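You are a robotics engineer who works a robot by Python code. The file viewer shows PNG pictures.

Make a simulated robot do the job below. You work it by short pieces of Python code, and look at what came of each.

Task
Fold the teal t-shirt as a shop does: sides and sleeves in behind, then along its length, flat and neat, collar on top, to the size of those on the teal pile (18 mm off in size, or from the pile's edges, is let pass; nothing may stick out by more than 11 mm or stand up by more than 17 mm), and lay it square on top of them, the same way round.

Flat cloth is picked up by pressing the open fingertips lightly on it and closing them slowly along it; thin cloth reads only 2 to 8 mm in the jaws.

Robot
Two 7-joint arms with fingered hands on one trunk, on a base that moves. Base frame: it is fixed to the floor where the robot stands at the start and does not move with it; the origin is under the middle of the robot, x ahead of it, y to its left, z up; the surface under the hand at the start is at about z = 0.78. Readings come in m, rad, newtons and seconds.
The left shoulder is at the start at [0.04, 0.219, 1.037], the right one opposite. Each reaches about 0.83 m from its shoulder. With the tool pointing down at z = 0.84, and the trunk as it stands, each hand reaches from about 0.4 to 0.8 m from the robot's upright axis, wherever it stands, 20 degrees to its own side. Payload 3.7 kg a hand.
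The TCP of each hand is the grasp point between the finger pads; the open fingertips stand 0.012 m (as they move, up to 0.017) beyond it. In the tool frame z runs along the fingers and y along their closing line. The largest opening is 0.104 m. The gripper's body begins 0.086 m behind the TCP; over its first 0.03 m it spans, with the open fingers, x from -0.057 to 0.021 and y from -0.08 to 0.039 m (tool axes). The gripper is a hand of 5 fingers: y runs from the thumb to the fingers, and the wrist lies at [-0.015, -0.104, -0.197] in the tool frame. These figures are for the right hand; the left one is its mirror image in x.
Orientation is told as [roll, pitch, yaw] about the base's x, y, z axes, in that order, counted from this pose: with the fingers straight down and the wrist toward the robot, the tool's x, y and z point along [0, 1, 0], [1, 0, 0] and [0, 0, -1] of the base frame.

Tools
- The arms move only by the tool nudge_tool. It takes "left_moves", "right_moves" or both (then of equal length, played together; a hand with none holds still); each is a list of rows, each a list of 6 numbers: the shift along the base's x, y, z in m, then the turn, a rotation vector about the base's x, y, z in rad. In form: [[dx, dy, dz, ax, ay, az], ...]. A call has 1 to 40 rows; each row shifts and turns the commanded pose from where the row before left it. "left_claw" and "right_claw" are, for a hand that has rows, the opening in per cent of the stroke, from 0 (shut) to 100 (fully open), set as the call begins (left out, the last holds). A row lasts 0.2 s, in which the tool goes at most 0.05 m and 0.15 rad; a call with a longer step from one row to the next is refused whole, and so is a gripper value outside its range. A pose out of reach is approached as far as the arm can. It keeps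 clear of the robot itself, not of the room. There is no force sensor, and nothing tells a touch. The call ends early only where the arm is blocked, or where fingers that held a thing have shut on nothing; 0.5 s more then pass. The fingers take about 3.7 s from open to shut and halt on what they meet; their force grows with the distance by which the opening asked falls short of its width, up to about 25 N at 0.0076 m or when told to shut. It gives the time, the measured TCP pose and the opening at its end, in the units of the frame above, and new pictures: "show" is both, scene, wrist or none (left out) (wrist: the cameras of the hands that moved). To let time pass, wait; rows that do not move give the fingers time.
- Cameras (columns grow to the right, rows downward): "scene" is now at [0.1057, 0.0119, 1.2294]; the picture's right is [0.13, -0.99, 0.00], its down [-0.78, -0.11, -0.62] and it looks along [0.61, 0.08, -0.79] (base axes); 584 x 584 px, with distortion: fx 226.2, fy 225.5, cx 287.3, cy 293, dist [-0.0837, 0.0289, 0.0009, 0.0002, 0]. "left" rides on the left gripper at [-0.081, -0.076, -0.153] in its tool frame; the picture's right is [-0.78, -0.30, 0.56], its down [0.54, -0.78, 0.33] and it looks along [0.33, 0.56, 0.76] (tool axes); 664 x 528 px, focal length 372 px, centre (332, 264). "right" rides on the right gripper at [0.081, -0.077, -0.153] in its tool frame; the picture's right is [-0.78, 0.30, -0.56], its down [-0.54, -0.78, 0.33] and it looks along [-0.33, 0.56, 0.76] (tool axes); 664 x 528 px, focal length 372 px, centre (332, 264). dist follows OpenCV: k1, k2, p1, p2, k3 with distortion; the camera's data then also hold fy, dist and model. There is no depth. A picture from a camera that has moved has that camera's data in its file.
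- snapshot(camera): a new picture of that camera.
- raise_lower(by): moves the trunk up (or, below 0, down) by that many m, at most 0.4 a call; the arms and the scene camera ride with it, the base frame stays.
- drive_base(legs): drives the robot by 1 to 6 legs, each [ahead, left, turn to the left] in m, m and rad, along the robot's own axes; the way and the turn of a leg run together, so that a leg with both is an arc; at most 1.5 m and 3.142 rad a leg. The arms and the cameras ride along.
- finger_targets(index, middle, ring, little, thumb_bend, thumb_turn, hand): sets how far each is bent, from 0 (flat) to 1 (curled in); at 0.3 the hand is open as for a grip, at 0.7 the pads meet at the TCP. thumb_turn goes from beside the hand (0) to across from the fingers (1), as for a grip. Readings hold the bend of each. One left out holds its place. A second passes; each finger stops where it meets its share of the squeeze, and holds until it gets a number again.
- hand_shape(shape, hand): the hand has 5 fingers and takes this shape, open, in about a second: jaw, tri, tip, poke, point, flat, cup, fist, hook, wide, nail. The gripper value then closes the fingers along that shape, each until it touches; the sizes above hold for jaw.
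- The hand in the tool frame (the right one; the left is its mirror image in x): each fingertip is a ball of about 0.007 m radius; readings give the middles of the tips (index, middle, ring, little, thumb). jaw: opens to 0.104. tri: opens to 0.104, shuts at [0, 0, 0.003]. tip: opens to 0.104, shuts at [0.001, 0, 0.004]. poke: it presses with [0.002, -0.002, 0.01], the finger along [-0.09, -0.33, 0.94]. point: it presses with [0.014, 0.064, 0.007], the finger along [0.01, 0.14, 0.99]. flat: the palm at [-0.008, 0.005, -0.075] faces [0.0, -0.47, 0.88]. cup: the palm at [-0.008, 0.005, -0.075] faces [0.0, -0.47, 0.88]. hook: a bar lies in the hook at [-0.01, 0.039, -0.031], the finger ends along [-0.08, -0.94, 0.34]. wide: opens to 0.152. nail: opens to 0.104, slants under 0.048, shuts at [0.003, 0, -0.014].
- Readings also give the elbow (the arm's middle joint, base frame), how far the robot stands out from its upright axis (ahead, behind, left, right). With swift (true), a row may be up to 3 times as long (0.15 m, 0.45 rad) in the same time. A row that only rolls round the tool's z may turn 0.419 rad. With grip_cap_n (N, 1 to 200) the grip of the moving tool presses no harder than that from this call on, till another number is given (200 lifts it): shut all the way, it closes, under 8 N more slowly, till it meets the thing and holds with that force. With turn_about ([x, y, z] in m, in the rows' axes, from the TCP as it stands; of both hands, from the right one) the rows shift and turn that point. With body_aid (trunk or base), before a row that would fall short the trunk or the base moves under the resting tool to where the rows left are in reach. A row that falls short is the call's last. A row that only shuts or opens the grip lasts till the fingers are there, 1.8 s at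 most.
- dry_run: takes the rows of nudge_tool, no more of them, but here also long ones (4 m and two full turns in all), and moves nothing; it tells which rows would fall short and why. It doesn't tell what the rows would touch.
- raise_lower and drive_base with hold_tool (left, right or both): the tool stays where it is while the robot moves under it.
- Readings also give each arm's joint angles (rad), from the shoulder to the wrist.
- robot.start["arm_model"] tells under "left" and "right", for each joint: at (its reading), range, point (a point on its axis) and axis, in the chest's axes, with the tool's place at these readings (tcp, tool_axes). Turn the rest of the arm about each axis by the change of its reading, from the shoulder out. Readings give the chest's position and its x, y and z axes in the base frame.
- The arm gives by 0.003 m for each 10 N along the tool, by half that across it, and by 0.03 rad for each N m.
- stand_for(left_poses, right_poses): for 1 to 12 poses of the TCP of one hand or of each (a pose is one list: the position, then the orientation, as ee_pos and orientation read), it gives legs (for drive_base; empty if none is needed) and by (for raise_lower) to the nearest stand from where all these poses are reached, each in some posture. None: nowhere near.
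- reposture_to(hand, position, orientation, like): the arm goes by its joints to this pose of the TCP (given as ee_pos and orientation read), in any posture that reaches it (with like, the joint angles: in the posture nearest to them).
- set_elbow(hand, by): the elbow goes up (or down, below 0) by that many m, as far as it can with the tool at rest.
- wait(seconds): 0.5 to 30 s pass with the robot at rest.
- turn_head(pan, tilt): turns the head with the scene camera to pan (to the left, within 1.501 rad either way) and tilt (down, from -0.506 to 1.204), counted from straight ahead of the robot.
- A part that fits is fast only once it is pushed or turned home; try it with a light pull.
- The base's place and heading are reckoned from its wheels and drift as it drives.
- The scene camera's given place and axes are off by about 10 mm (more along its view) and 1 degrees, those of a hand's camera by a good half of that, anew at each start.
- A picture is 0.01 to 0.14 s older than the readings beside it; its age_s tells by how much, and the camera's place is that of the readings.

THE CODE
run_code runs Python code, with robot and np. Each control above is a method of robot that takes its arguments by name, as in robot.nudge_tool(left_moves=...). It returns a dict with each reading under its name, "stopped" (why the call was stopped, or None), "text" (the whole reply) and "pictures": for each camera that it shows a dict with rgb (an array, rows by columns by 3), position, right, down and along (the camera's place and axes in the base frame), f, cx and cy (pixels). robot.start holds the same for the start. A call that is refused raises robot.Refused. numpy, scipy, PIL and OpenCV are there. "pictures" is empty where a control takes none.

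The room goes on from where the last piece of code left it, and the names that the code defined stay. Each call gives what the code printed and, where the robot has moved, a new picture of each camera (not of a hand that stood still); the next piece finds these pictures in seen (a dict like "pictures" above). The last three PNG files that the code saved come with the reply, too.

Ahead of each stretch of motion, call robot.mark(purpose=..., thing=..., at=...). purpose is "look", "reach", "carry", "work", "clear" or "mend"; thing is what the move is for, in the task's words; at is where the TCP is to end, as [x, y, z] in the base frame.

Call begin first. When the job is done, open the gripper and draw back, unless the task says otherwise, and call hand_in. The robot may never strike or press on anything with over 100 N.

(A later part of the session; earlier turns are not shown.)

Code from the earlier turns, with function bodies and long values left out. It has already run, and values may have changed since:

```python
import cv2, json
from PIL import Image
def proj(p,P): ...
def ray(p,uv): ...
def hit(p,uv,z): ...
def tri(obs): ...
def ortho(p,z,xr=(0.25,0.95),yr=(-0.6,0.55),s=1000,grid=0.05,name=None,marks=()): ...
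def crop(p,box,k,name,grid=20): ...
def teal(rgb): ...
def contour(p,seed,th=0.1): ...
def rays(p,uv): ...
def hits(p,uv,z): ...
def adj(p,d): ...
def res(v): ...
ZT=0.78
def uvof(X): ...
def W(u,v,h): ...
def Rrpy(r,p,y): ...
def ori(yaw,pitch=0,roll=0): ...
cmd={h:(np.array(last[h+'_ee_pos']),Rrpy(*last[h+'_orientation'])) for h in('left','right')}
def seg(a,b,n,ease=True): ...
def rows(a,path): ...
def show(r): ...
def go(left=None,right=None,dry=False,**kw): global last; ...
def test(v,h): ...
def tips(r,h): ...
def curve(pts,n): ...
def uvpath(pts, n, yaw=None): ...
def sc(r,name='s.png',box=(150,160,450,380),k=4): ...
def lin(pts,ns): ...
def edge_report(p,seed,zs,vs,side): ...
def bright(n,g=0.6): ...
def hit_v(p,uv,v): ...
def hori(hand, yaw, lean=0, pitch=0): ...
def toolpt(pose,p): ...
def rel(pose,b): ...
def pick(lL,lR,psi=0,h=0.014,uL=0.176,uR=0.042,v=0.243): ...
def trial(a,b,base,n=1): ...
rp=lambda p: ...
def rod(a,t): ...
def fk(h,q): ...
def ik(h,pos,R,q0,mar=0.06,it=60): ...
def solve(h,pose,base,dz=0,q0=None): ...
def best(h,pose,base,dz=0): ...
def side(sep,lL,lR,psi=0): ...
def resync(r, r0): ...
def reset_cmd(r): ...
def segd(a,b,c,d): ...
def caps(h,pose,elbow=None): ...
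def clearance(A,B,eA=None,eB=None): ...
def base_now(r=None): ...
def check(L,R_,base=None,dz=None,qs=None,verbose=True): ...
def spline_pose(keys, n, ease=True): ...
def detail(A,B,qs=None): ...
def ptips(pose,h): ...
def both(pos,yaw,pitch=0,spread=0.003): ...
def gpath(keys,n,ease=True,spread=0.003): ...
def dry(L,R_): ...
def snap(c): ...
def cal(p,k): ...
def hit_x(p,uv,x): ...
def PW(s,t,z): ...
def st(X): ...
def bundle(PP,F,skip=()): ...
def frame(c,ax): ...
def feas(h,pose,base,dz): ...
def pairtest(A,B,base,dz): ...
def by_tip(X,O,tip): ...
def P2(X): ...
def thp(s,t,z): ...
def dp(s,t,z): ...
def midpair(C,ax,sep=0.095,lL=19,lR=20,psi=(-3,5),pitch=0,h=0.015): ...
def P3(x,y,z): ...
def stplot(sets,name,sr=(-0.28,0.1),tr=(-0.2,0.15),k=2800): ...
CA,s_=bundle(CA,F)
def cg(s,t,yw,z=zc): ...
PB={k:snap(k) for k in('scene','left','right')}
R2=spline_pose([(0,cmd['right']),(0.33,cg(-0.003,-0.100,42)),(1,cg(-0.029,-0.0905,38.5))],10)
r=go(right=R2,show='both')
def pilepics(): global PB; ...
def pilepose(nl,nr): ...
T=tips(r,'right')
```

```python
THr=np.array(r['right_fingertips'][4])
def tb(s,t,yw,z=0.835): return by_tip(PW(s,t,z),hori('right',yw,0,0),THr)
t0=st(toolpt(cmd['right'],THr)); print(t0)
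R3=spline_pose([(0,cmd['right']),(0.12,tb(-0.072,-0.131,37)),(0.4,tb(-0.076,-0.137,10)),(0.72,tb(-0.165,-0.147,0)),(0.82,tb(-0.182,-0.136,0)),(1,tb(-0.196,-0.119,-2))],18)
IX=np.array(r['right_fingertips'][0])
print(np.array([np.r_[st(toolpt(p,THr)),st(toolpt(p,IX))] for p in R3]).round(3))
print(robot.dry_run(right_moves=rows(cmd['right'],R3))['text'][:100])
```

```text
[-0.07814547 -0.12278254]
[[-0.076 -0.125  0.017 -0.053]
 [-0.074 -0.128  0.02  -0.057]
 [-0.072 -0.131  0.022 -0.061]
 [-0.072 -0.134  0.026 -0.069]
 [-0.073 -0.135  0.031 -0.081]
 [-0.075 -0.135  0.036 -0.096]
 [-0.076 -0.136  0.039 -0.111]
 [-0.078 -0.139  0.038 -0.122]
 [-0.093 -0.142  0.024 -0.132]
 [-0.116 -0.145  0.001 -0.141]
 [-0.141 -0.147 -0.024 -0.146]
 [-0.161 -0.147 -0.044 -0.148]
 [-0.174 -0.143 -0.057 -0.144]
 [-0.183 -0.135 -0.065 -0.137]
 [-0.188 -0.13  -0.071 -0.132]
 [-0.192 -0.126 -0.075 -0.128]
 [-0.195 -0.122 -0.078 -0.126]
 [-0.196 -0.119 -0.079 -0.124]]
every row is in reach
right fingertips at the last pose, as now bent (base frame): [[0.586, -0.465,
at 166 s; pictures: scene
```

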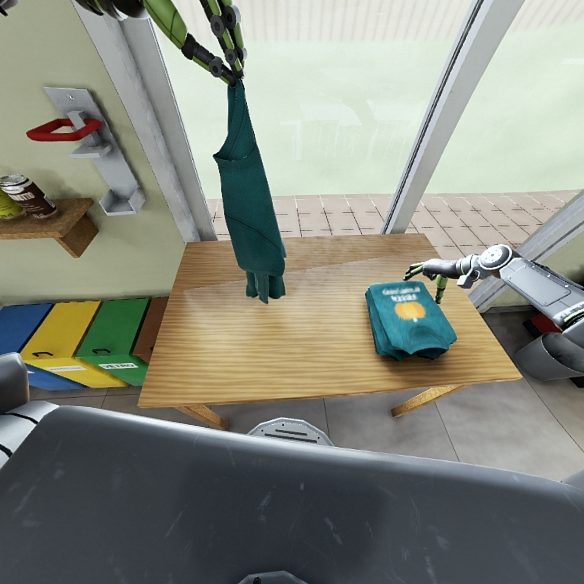

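```python
r=go(right=R3,show='both'); pilepics()
```

```text
t 170.1 stopped None
left [0.5587 0.0764 1.3465] err mm [-1.3 -3.6  1.5] rot [ 0.001  0.    -0.002] gap 0.0 bend [0.7, 0.71, 0.72, 0.72, 0.7, 1.0]
right [ 0.5265 -0.4732  0.8383] err mm [-1.9 -2.3  1.1] rot [ 0.002 -0.     0.002] gap 0.0996 bend [0.31, 0.3, 0.95, 0.96, 0.31, 0.99]
at 170 s; pictures: scene, right, a.png, b.png, c.png
```

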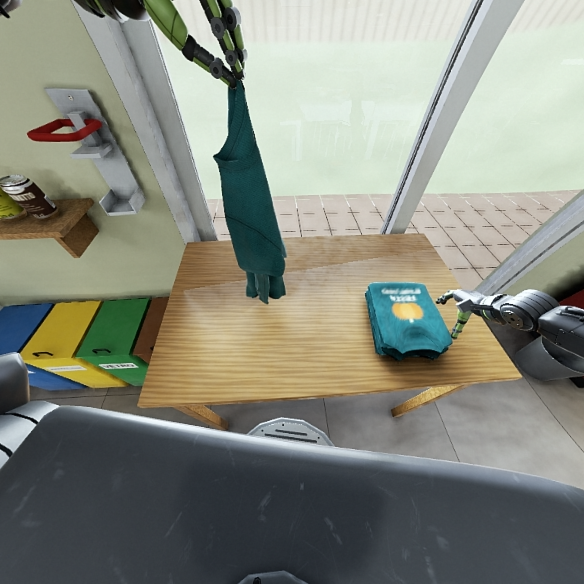

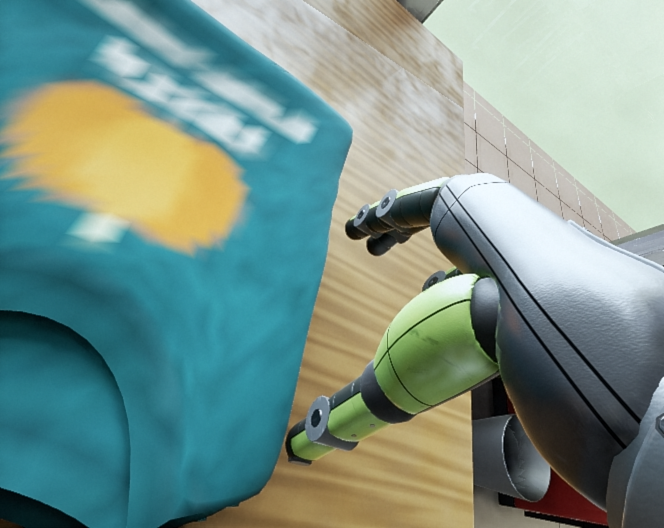

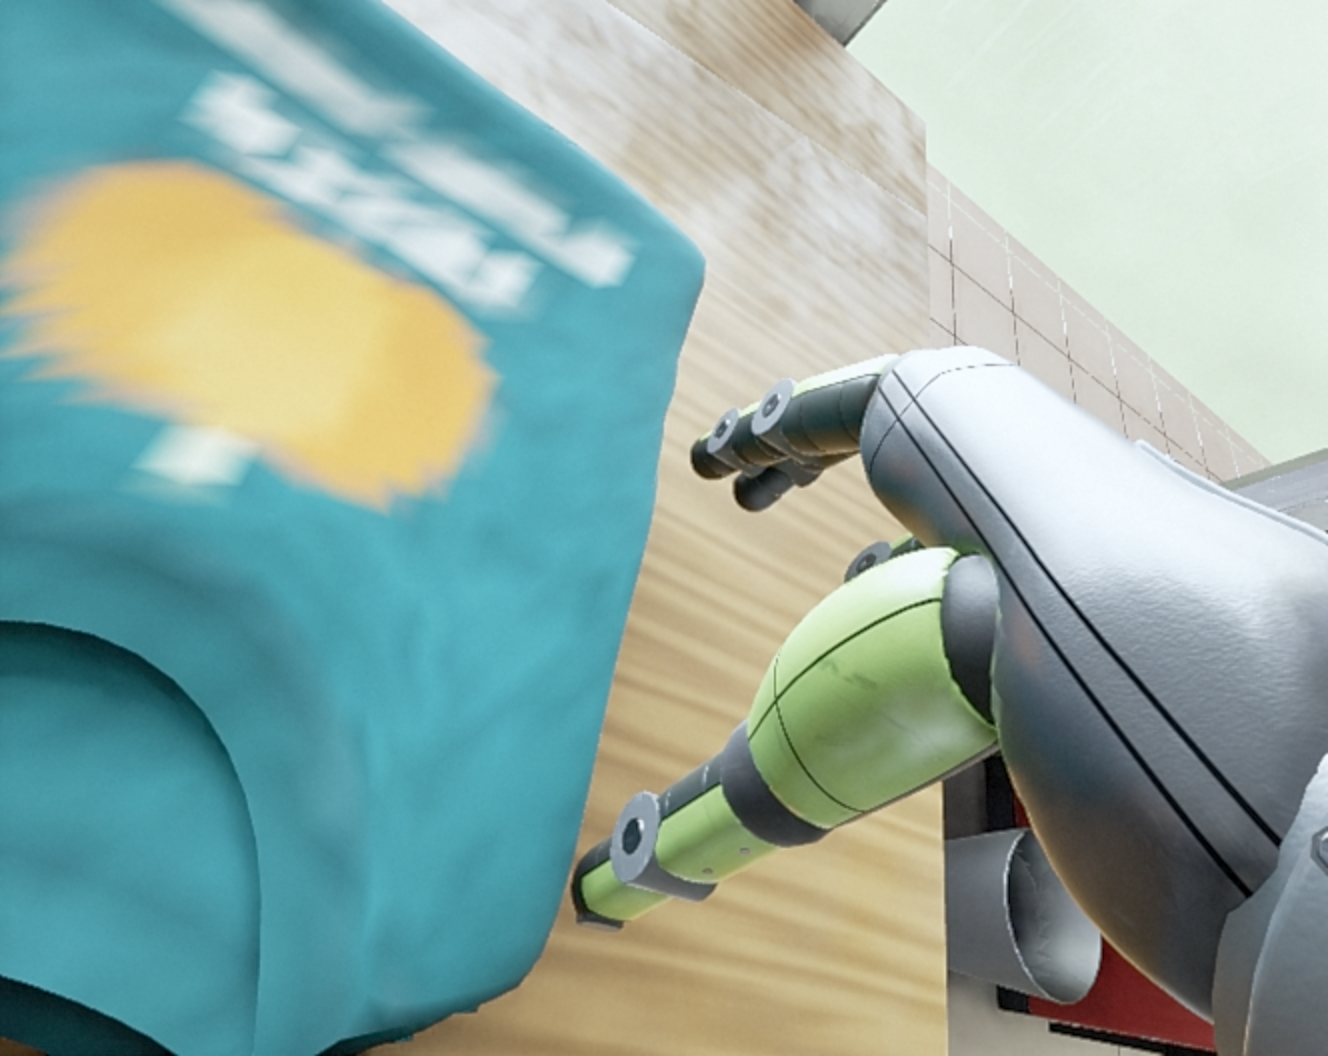

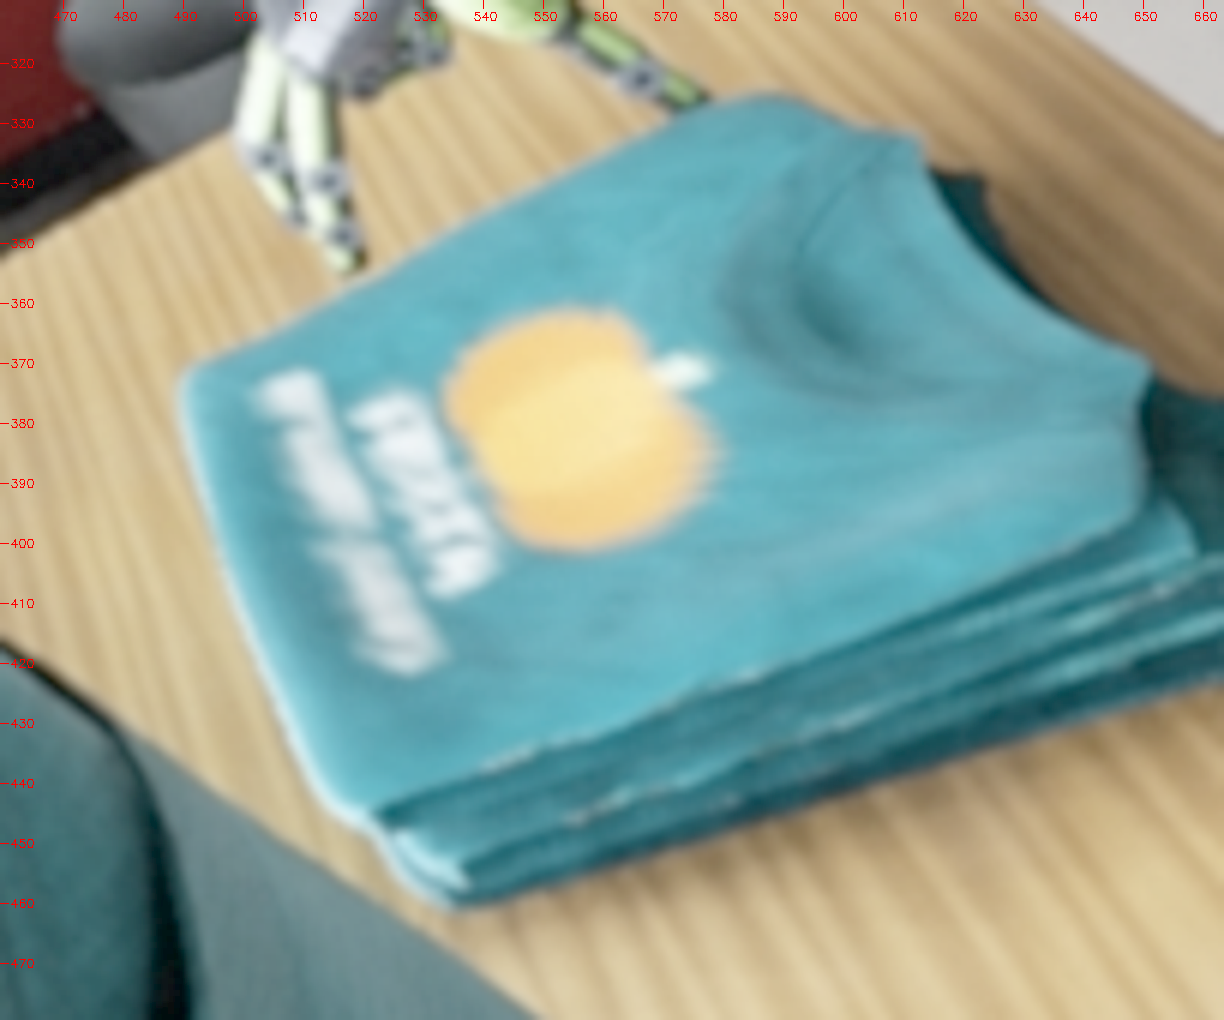

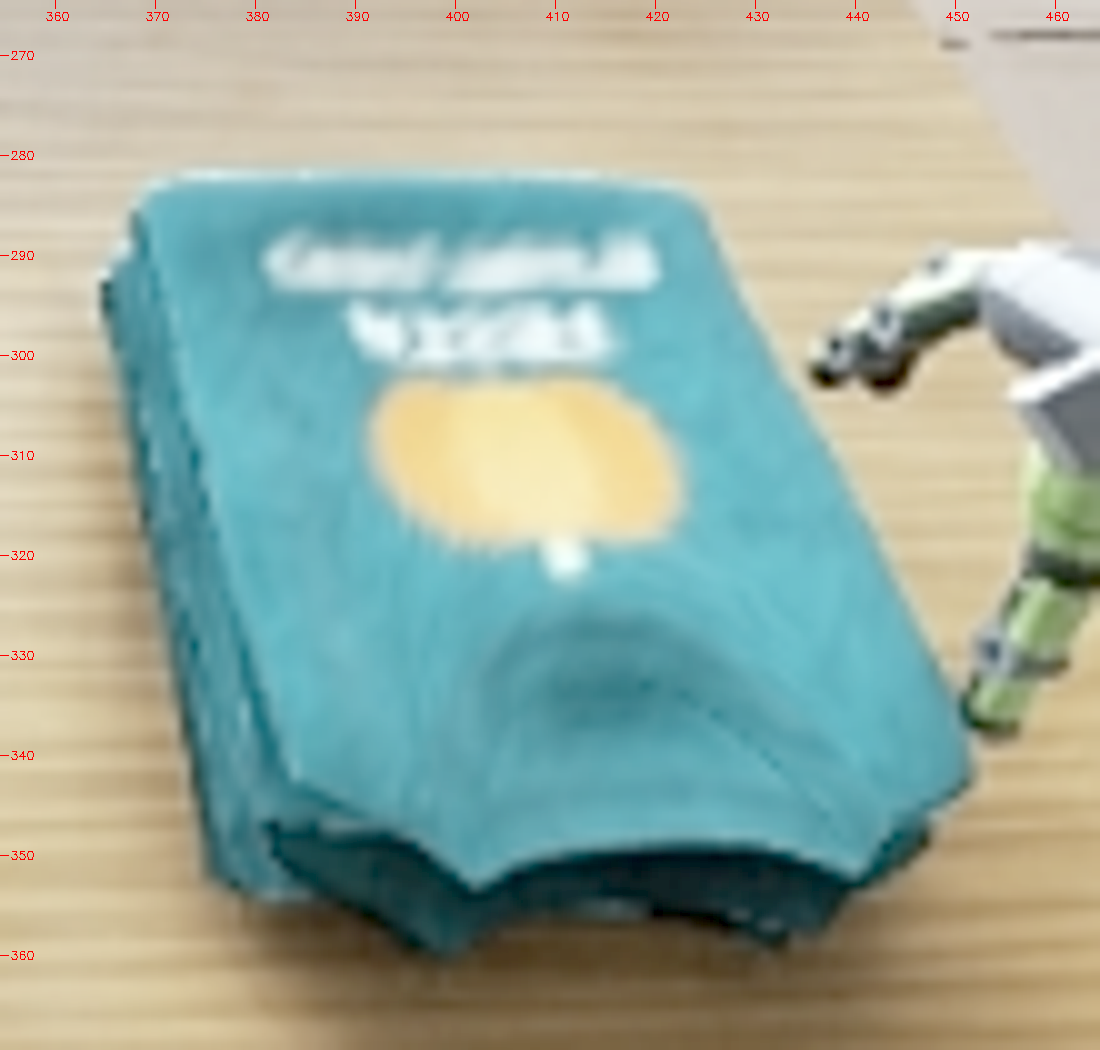

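```python
pilepose(((651.5,369.7),(402,353.7)),((613,332.7),(441,353)))
print('target mid (-0.244,-0.002) rot 0.3')
```

```text
NL [-0.2417  0.048 ] 0.8413 NR [-0.2413 -0.0607] 0.8375 mid [-0.2415 -0.0064] rot 0.23
   left [-0.2415  0.0464] [-0.2409 -0.0614] [-0.2412 -0.0075] 0.3
   scene [-0.2423  0.0488] [-0.2422 -0.0591] [-0.2422 -0.0051] 0.03
target mid (-0.244,-0.002) rot 0.3
at 170 s; pictures: none, as the robot has not moved
```

```python
crop(PB['scene'],(195,130,315,315),6,'a.png',10); bright('a.png',0.45)
crop(PB['left'],(300,320,664,528),3,'b.png'); bright('b.png',0.5)
for uv in((252,297),(268,303),(283,295)): print([hit(CA['scene'],uv,z).round(3) for z in(0.82,0.85)])
```

```text
[array([0.572, 0.111, 0.82 ]), array([0.55 , 0.103, 0.85 ])]
[array([0.553, 0.058, 0.82 ]), array([0.532, 0.054, 0.85 ])]
[array([0.588, 0.016, 0.82 ]), array([0.565, 0.014, 0.85 ])]
at 170 s; pictures: a.png, b.png
```

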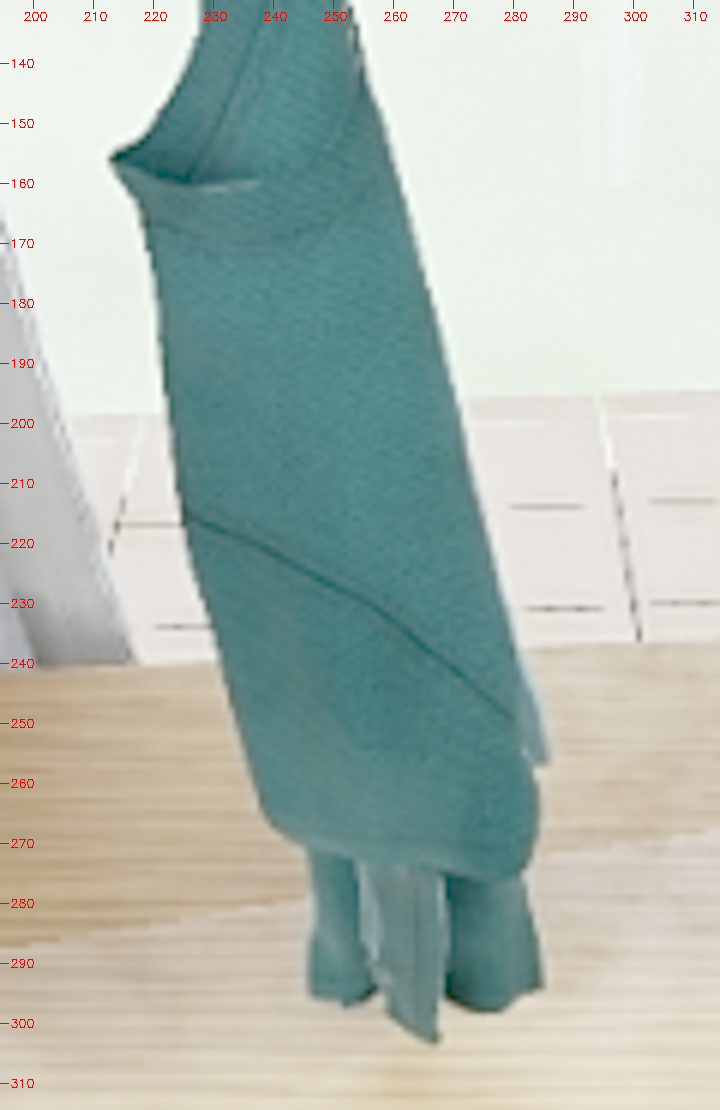

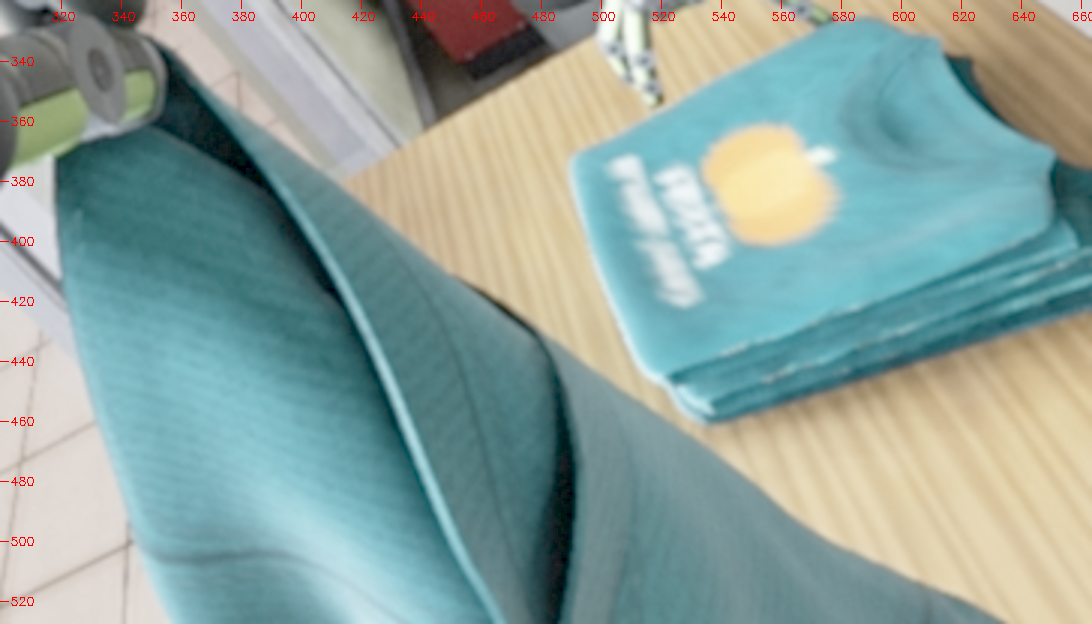

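```python
R4=[tb(-0.1965,-0.1185,1),tb(-0.197,-0.1175,4),tb(-0.198,-0.116,5),tb(-0.1985,-0.115,5),tb(-0.1985,-0.115,5)]
print(np.array([np.r_[st(toolpt(p,THr)),st(toolpt(p,IX))] for p in R4]).round(4))
R5=spline_pose([(0,R4[-1]),(0.1,tb(-0.1985,-0.124,5,0.842)),(0.28,tb(-0.195,-0.122,12,0.89)),(0.65,(P3(0.53,-0.32,0.93),hori('right',48,0,-14))),(1,(P3(0.55,-0.17,0.925),hori('right',78,0,-28)))],17)
R_=R4+R5
print(robot.dry_run(right_moves=rows(cmd['right'],R_))['text'][:100]); print(max(np.linalg.norm(x[3:]) for x in rows(cmd['right'],R_)),max(np.linalg.norm(x[:3]) for x in rows(cmd['right'],R_)))
print([round(float(min(toolpt(p,THr)[2],toolpt(p,IX)[2])),3) for p in R_])
```

```text
[[-0.1965 -0.1185 -0.0792 -0.1177]
 [-0.197  -0.1175 -0.0799 -0.1106]
 [-0.198  -0.116  -0.0811 -0.107 ]
 [-0.1985 -0.115  -0.0816 -0.106 ]
 [-0.1985 -0.115  -0.0816 -0.106 ]]
every row is in reach
right fingertips at the last pose, as now bent (base frame): [[0.551, -0.119, 
0.15666764911743478 0.03487134185522132
[0.835, 0.835, 0.835, 0.835, 0.835, 0.836, 0.839, 0.847, 0.864, 0.884, 0.896, 0.904, 0.911, 0.914, 0.915, 0.913, 0.91, 0.907, 0.904, 0.901, 0.898, 0.895]
at 170 s; pictures: scene
```

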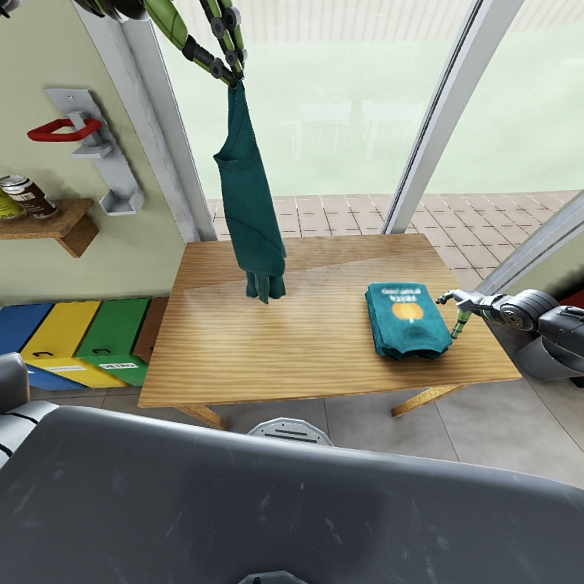

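```python
R4=[tb(-0.1965,-0.1185,-0.5),tb(-0.197,-0.117,0.5),tb(-0.198,-0.1155,0.5),tb(-0.1985,-0.1145,0.5),tb(-0.1985,-0.1145,0.5)]
R5=spline_pose([(0,R4[-1]),(0.1,tb(-0.1985,-0.124,0.5,0.842)),(0.28,tb(-0.195,-0.124,8,0.89)),(0.65,(P3(0.53,-0.32,0.935),hori('right',46,0,-14))),(1,(P3(0.55,-0.17,0.93),hori('right',78,0,-28)))],19)
R_=R4+R5
print(max(np.linalg.norm(x[3:]) for x in rows(cmd['right'],R_)))
r=go(right=R4)
robot.mark(purpose='mend',thing='teal t-shirt: reach its hanging hem',at=[0.55,-0.17,0.93])
r=go(right=R5,right_claw=60,show='both')
PB={k:snap(k) for k in('scene','left','right')}
Image.fromarray(PB['right']['rgb']).resize((1328,1056),Image.BICUBIC).save('a.png'); bright('a.png',0.6)
crop(PB['left'],(460,310,664,480),6,'b.png',10); bright('b.png')
crop(PB['scene'],(355,265,465,370),10,'c.png',10); bright('c.png')
```

```text
0.1466071401124101
t 171.4 stopped None
left [0.5587 0.0765 1.3465] err mm [-1.3 -3.5  1.5] rot [ 0.001  0.    -0.002] gap 0.0 bend [0.7, 0.71, 0.72, 0.72, 0.7, 1.0]
right [ 0.5241 -0.4659  0.8382] err mm [-1.4 -1.8  1. ] rot [ 0.002  0.003 -0.002] gap 0.0988 bend [0.31, 0.3, 0.95, 0.96, 0.32, 0.99]
t 176.3 stopped None
left [0.5591 0.0777 1.3463] err mm [-0.9 -2.3  1.3] rot [ 0.001  0.    -0.002] gap 0.0 bend [0.7, 0.71, 0.72, 0.72, 0.7, 1.0]
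right [ 0.5497 -0.1709  0.9303] err mm [-0.3 -0.9  0.3] rot [-0.001  0.005  0.001] gap 0.0624 bend [0.46, 0.46, 0.95, 0.96, 0.46, 0.99]
at 176 s; pictures: scene, right, a.png, b.png, c.png
```

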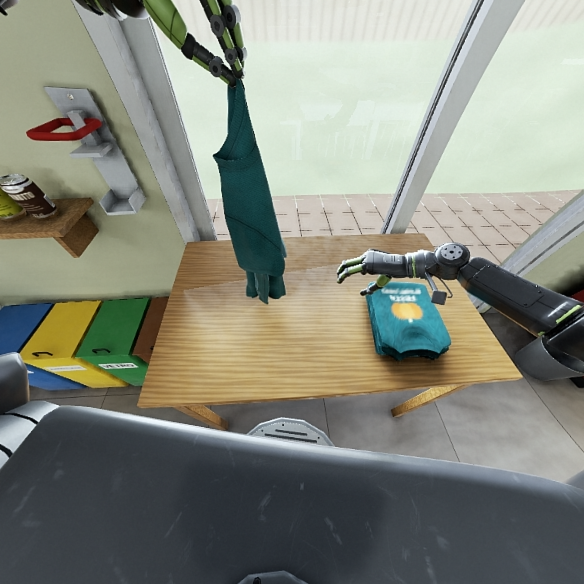

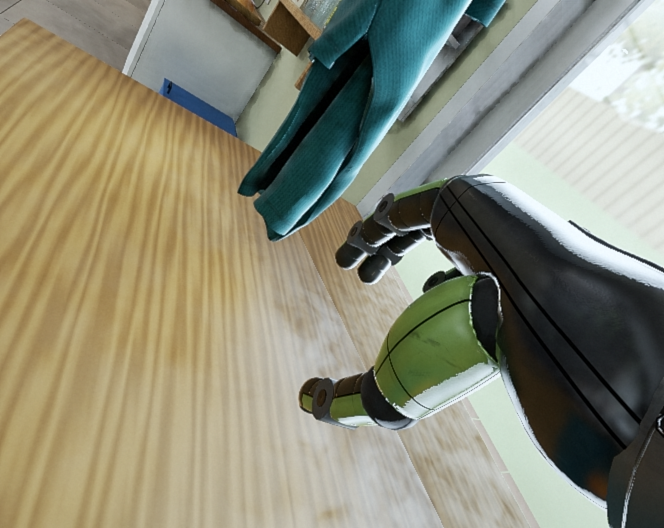

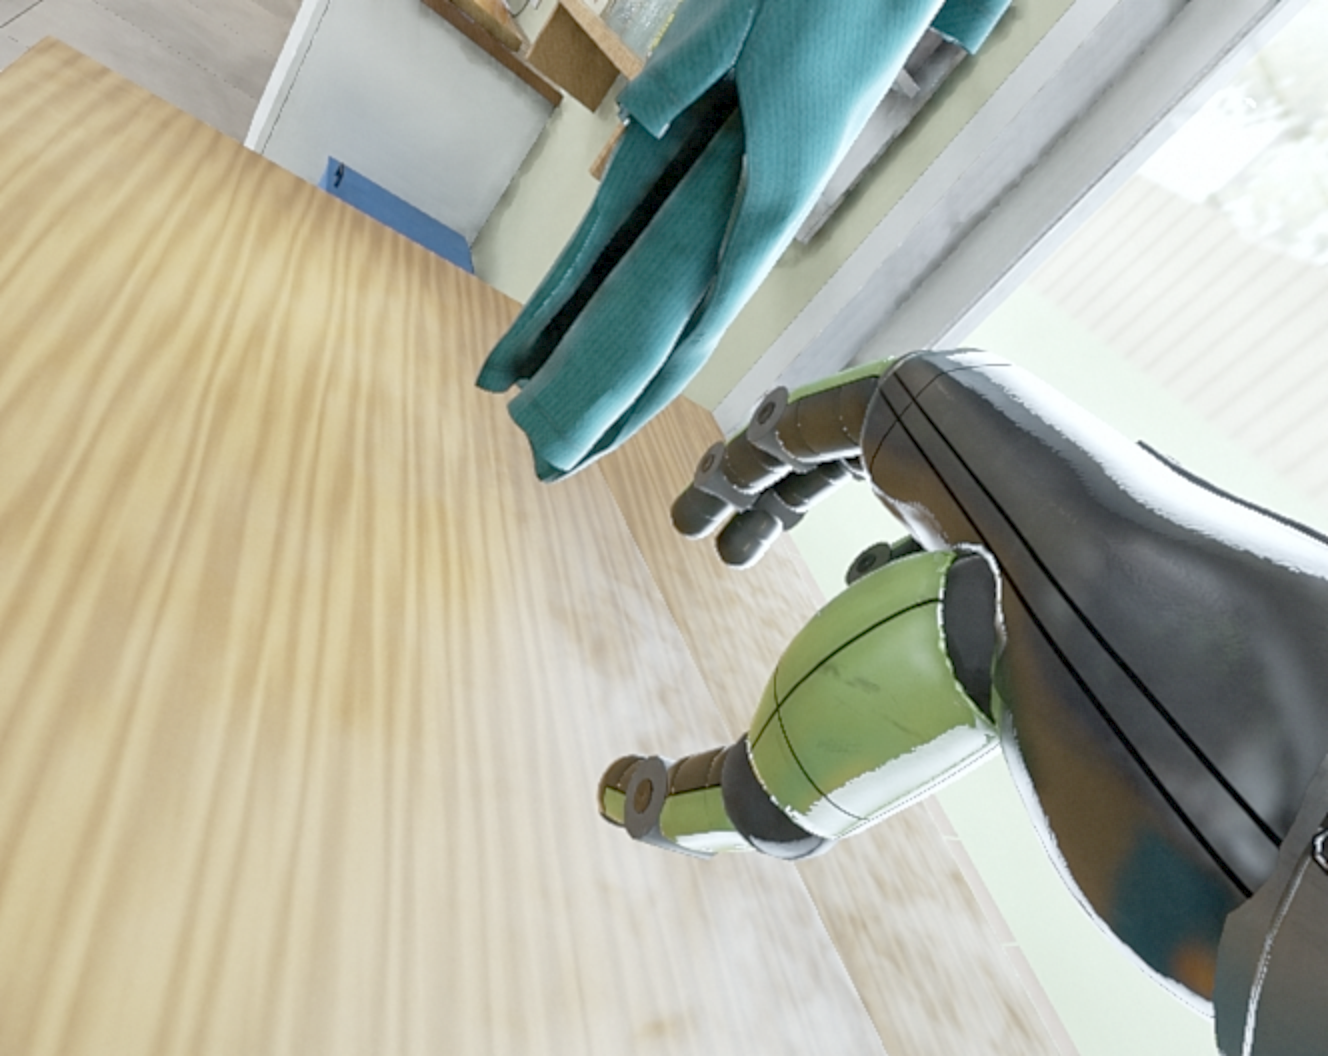

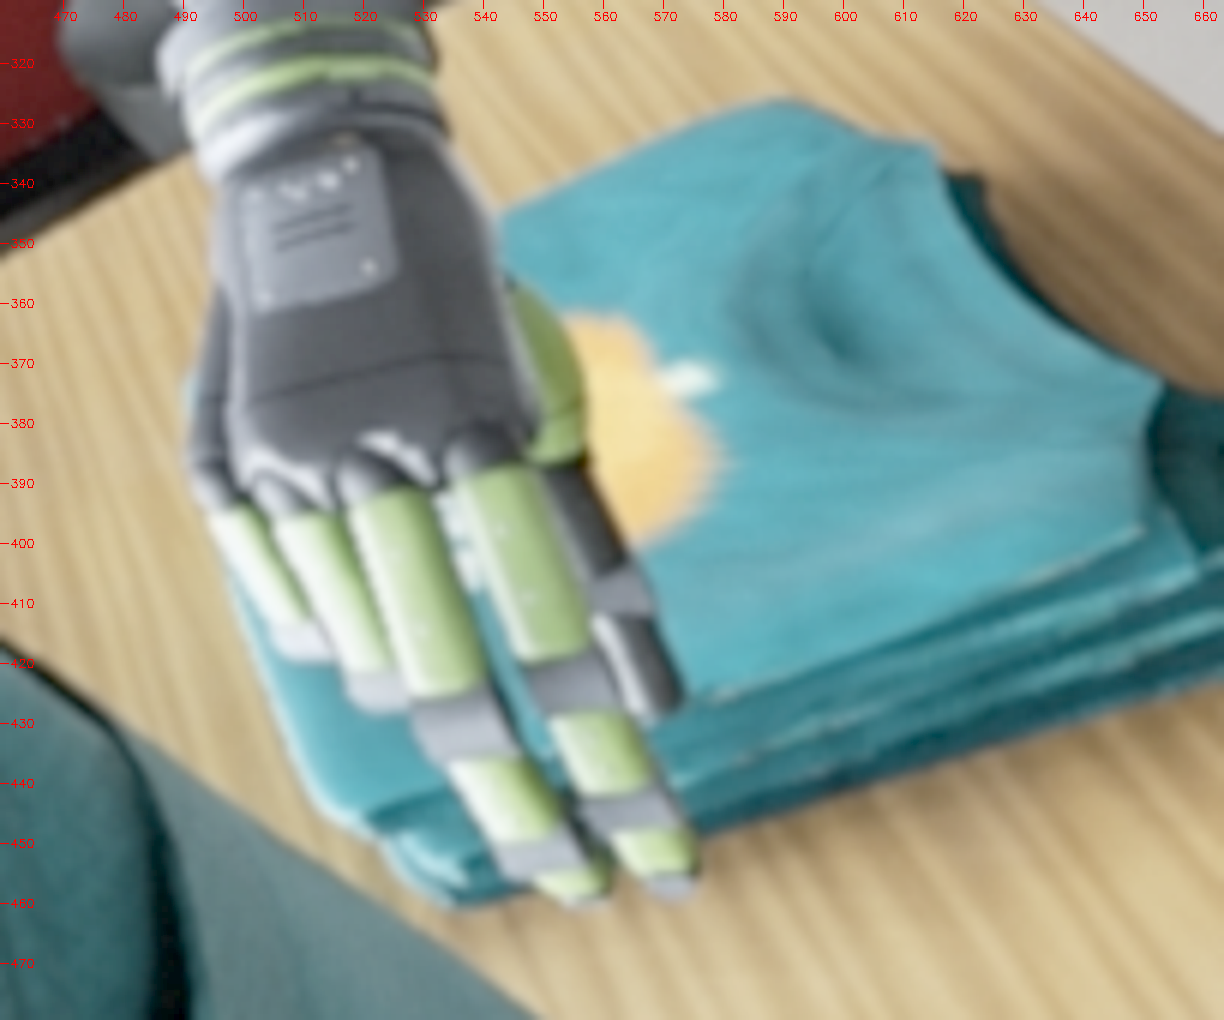

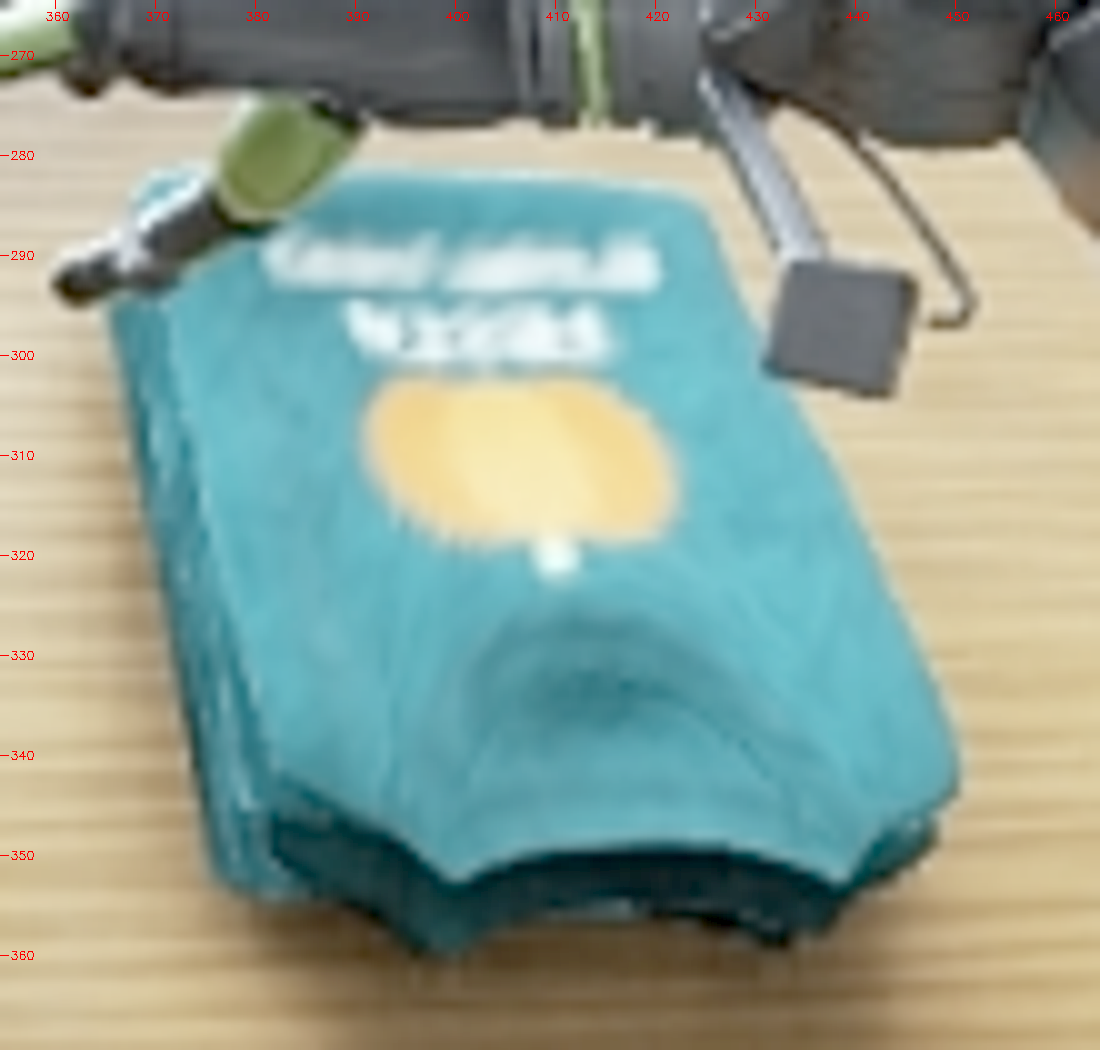

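```python
pilepose(((653,373),(399.5,353.3)),((615,334),(439,353.2)))
CB={k:cal(PB[k],k) for k in PB}
def side(p,o,ax,ar,zr,s,name,g=0.55,grid=0.02):
    a=np.arange(ar[0],ar[1],1/s); z=np.arange(zr[1],zr[0],-1/s); A,Z=np.meshgrid(a,z)
    P=np.array(o)+A[...,None]*np.array(ax)+Z[...,None]*np.array([0,0,1.])
    uv=proj(p,P).astype(np.float32); im=cv2.remap(np.ascontiguousarray(p['rgb']),uv[...,0],uv[...,1],cv2.INTER_CUBIC); im=(255*(im/255.)**g).astype(np.uint8)
    for x in np.arange(np.ceil(ar[0]/grid)*grid,ar[1],grid): c=int((x-ar[0])*s); cv2.line(im,(c,0),(c,8),(255,0,0),1); cv2.putText(im,'%.2f'%x,(c-14,20),0,0.4,(255,0,0),1)
    for x in np.arange(np.ceil(zr[0]/grid)*grid,zr[1],grid): c=int((zr[1]-x)*s); cv2.line(im,(0,c),(8,c),(255,0,0),1); cv2.putText(im,'%.2f'%x,(10,c+4),0,0.4,(255,0,0),1)
    Image.fromarray(im).save(name)
side(CB['right'],(0,0.05,0),(1,0,0),(0.47,0.70),(0.78,1.10),3600,'a.png')
side(CB['scene'],(0.56,0,0),(0,-1,0),(-0.16,0.03),(0.78,1.10),3600,'b.png',0.45)
print(CB['right']['position'])
for n,a,b in(('low corner',(239,192),(267.5,303.5)),('lobe right',(270,238),(285,295)),('lobe2',(255,204),(277,298))):
    X,e=tri([(CB['right'],a),(CB['scene'],b)]); print(n,X.round(3),np.round(e,4))
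```

```text
NL [-0.24    0.0537] 0.8403 NR [-0.242  -0.0544] 0.8385 mid [-0.241  -0.0004] rot -1.04
   left [-0.2396  0.053 ] [-0.2417 -0.0565] [-0.2407 -0.0017] -1.13
   scene [-0.241   0.0551] [-0.2426 -0.0534] [-0.2418  0.0009] -0.85
[ 0.43897473 -0.28603729  1.02815697]
low corner [0.526 0.057 0.862] [0.0013 0.0013]
lobe right [0.563 0.011 0.858] [0.0013 0.0013]
lobe2 [0.539 0.032 0.872] [0.0021 0.0021]
at 176 s; pictures: a.png, b.png
```

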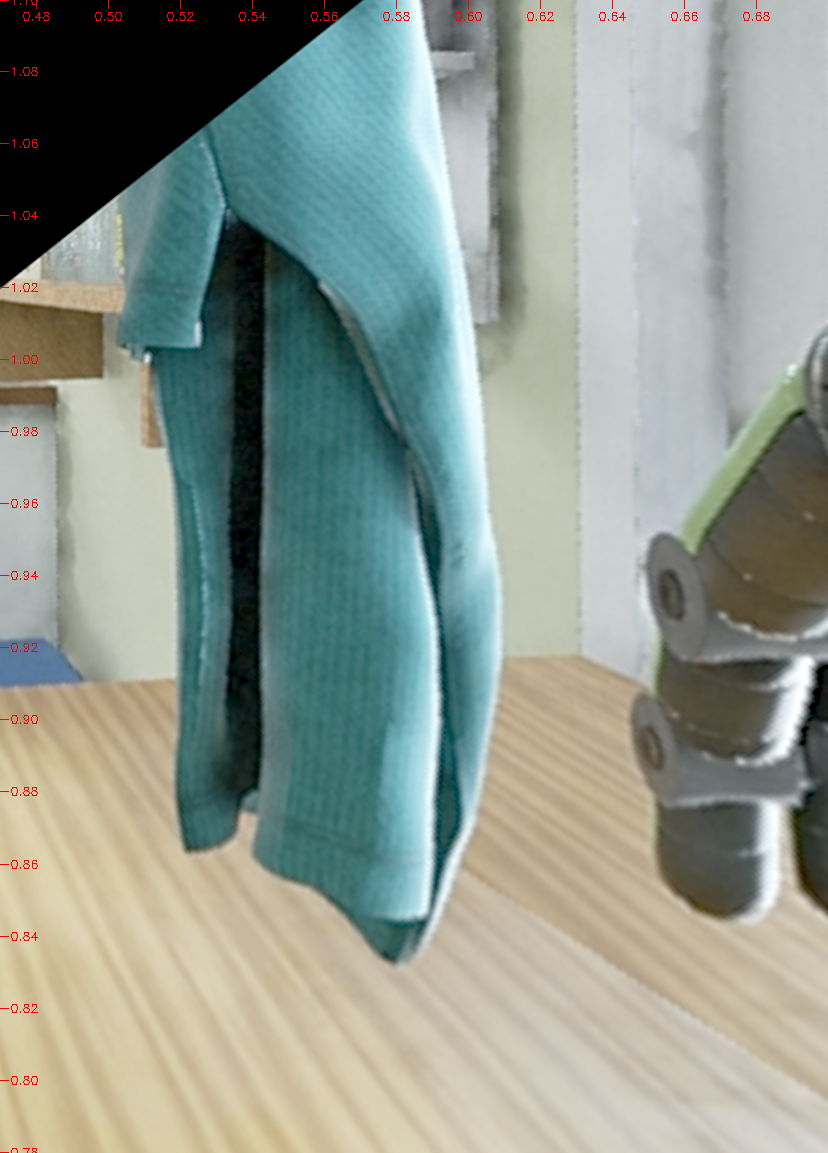

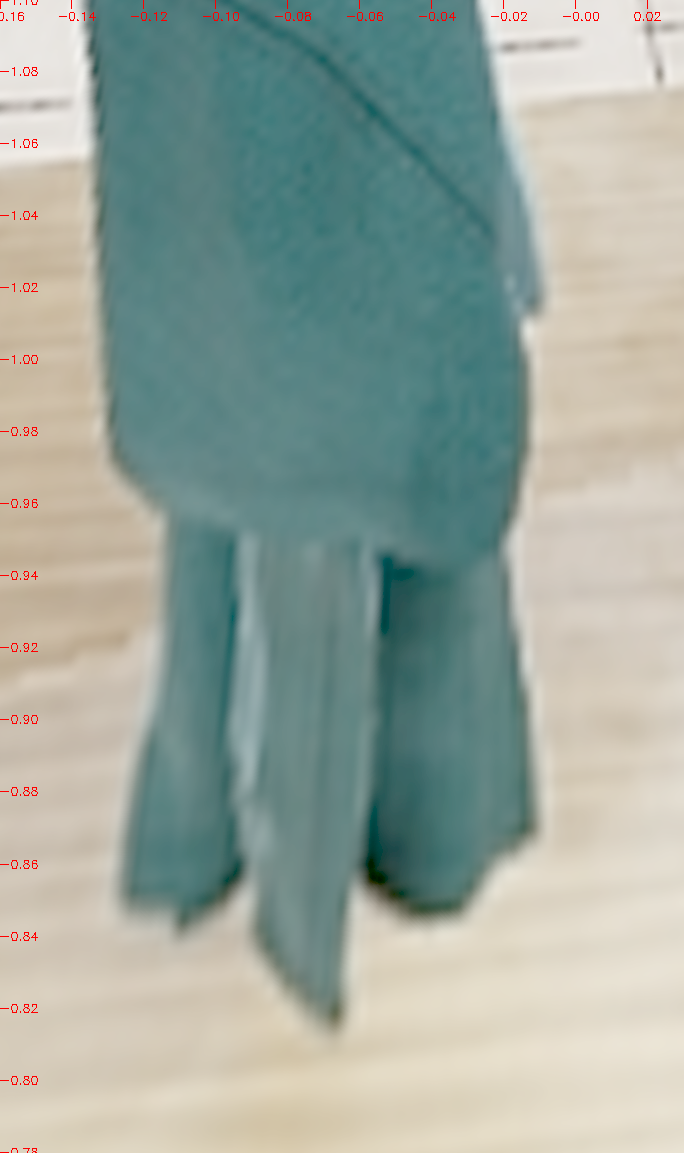

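```python
base,dz=base_now(); print(base,dz)
for nm,uv in(('neckR',(213,156)),('seam',(225,215)),('cufftop',(238,264)),('cufflow',(281,275))):
    v=ray(CB['scene'],uv); p0=CB['scene']['position']; print(nm,[(p0+v*(x-p0[0])/v[0]).round(3) for x in(0.50,0.52)])
for yw in(30,45,60,75,90):
    print(yw,[(ln,int(1000*feas('right',(P3(0.495,0.09,1.05),hori('right',yw,ln,0)),base,dz)[1])) for ln in(-30,-45,-60,-75)])
def flatpt(C,ax,u,v,h=0): c,U_,V_=frame(C,ax); return c+u*U_+(v-0.2475)*V_+np.array([0,0,ZT+h])
for C,ax in(((0.62,0.10),30),((0.62,0.10),40)):
    print(C,ax,'end',flatpt(C,ax,0.052,0.478).round(3),flatpt(C,ax,-0.255,0.375).round(3),'hemR',flatpt(C,ax,-0.18,0).round(3))
    for d_ in(0.15,0.05):
        print('  L end',[(y,p,int(1000*feas('left',(flatpt(C,ax,0.052,0.478,0.035),hori('left',y,0,p)),base,d_)[1])) for y,p in((-60,-30),(-75,-30),(-90,-30),(-75,-45))])
        print('  R end',[(y,l,int(1000*feas('right',(flatpt(C,ax,-0.255,0.375,0.03),hori('right',y,l,0)),base,d_)[1])) for y,l in((90,0),(90,-20),(70,0),(110,0),(110,-20))])
    print('  L start',[(y,p,int(1000*feas('left',(flatpt(C,ax,0.052,0,0.50),hori('left',y,0,p)),base,dz)[1])) for y,p in((-60,-30),(-75,-30),(-50,-40),(-75,-45))])
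    print('  R start',[(y,l,int(1000*feas('right',(flatpt(C,ax,-0.255,0,0.40),hori('right',y,l,0)),base,dz)[1])) for y,l in((90,0),(90,-20),(70,-30),(110,0),(110,-20))])
```

```text
(0.0639, -0.0251, np.float64(-2.635605857601787)) 0.14490000000000003
neckR [array([0.5  , 0.11 , 1.257]), array([0.52 , 0.118, 1.249])]
seam [array([0.5  , 0.111, 1.159]), array([0.52 , 0.119, 1.146])]
cufftop [array([0.5  , 0.107, 1.04 ]), array([0.52 , 0.115, 1.019])]
cufflow [array([0.5  , 0.015, 1.014]), array([0.52 , 0.017, 0.992])]
30 [(-30, 0), (-45, 0), (-60, 26), (-75, 57)]
45 [(-30, 0), (-45, 0), (-60, 0), (-75, 18)]
60 [(-30, 0), (-45, 0), (-60, 0), (-75, 0)]
75 [(-30, 0), (-45, 0), (-60, 0), (-75, 0)]
90 [(-30, 0), (-45, 0), (-60, 0), (-75, 0)]
(0.62, 0.1) 30 end [0.55  0.326 0.78 ] [0.335 0.083 0.78 ] hemR [ 0.588 -0.204  0.78 ]
  L end [(-60, -30, 0), (-75, -30, 0), (-90, -30, 1), (-75, -45, 0)]
  R end [(90, 0, 0), (90, -20, 0), (70, 0, 0), (110, 0, 0), (110, -20, 0)]
  L end [(-60, -30, 0), (-75, -30, 0), (-90, -30, 0), (-75, -45, 0)]
  R end [(90, 0, 0), (90, -20, 0), (70, 0, 0), (110, 0, 0), (110, -20, 0)]
  L start [(-60, -30, 24), (-75, -30, 55), (-50, -40, 0), (-75, -45, 38)]
  R start [(90, 0, 0), (90, -20, 0), (70, -30, 0), (110, 0, 0), (110, -20, 0)]
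(0.62, 0.1) 40 end [0.512 0.31  0.78 ] [0.343 0.034 0.78 ] hemR [ 0.641 -0.205  0.78 ]
  L end [(-60, -30, 0), (-75, -30, 0), (-90, -30, 0), (-75, -45, 0)]
  R end [(90, 0, 0), (90, -20, 0), (70, 0, 0), (110, 0, 0), (110, -20, 0)]
  L end [(-60, -30, 0), (-75, -30, 0), (-90, -30, 0), (-75, -45, 0)]
  R end [(90, 0, 0), (90, -20, 0), (70, 0, 0), (110, 0, 0), (110, -20, 0)]
  L start [(-60, -30, 42), (-75, -30, 74), (-50, -40, 6), (-75, -45, 58)]
  R start [(90, 0, 0), (90, -20, 0), (70, -30, 0), (110, 0, 0), (110, -20, 0)]
at 176 s; pictures: none, as the robot has not moved
```

```python
OS=hori('right',50,-48,0)
L=seg(cmd['left'],(P3(0.575,0.065,1.345),hori('left',-45,0,-40)),14)+[(P3(0.575,0.065,1.345),hori('left',-45,0,-40))]*2
R_=spline_pose([(0,cmd['right']),(0.45,(P3(0.46,-0.07,1.0),hori('right',68,-20,-12))),(0.8,(P3(0.44,0.05,1.05),hori('right',55,-40,-3))),(1,(P3(0.462,0.095,1.06),OS))],16)
check(L,R_); print(dry(L,R_))
```

```text
[(0, 0, 363), (0, 0, 350), (0, 0, 334), (0, 0, 317), (0, 0, 300), (0, 0, 282), (0, 0, 265), (0, 0, 248), (0, 0, 232), (0, 0, 220), (0, 0, 214), (0, 0, 198), (0, 0, 184), (0, 0, 172), (0, 0, 166), (0, 0, 161)]
every row is in reach
at 176 s; pictures: scene
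```

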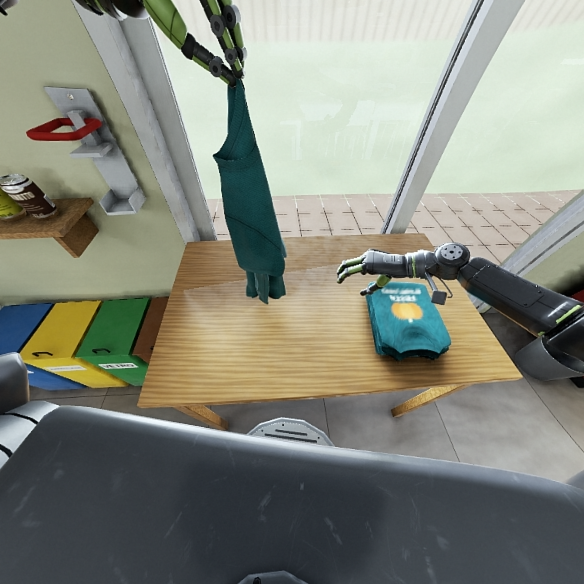

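```python
robot.mark(purpose='mend',thing='teal t-shirt: take the right cuff to spread it',at=[0.525,0.05,1.06])
r=go(left=L,right=R_,right_claw=50,show='both')
PC={k:snap(k) for k in('scene','left','right')}
Image.fromarray(PC['right']['rgb']).resize((1328,1056),Image.BICUBIC).save('a.png'); bright('a.png',0.6)
crop(PC['scene'],(180,60,380,330),4,'c.png',20); bright('c.png')
```

```text
t 180.6 stopped None
left [0.5739 0.0649 1.3461] err mm [-1.1 -0.1  1.1] rot [-0.     0.002 -0.003] gap 0.0 bend [0.7, 0.71, 0.72, 0.72, 0.7, 1.0]
right [0.4612 0.0947 1.0606] err mm [-0.8 -0.3  0.6] rot [-0.004  0.003  0.   ] gap 0.0512 bend [0.5, 0.5, 0.95, 0.96, 0.5, 1.0]
at 181 s; pictures: scene, right, left, a.png, c.png
```

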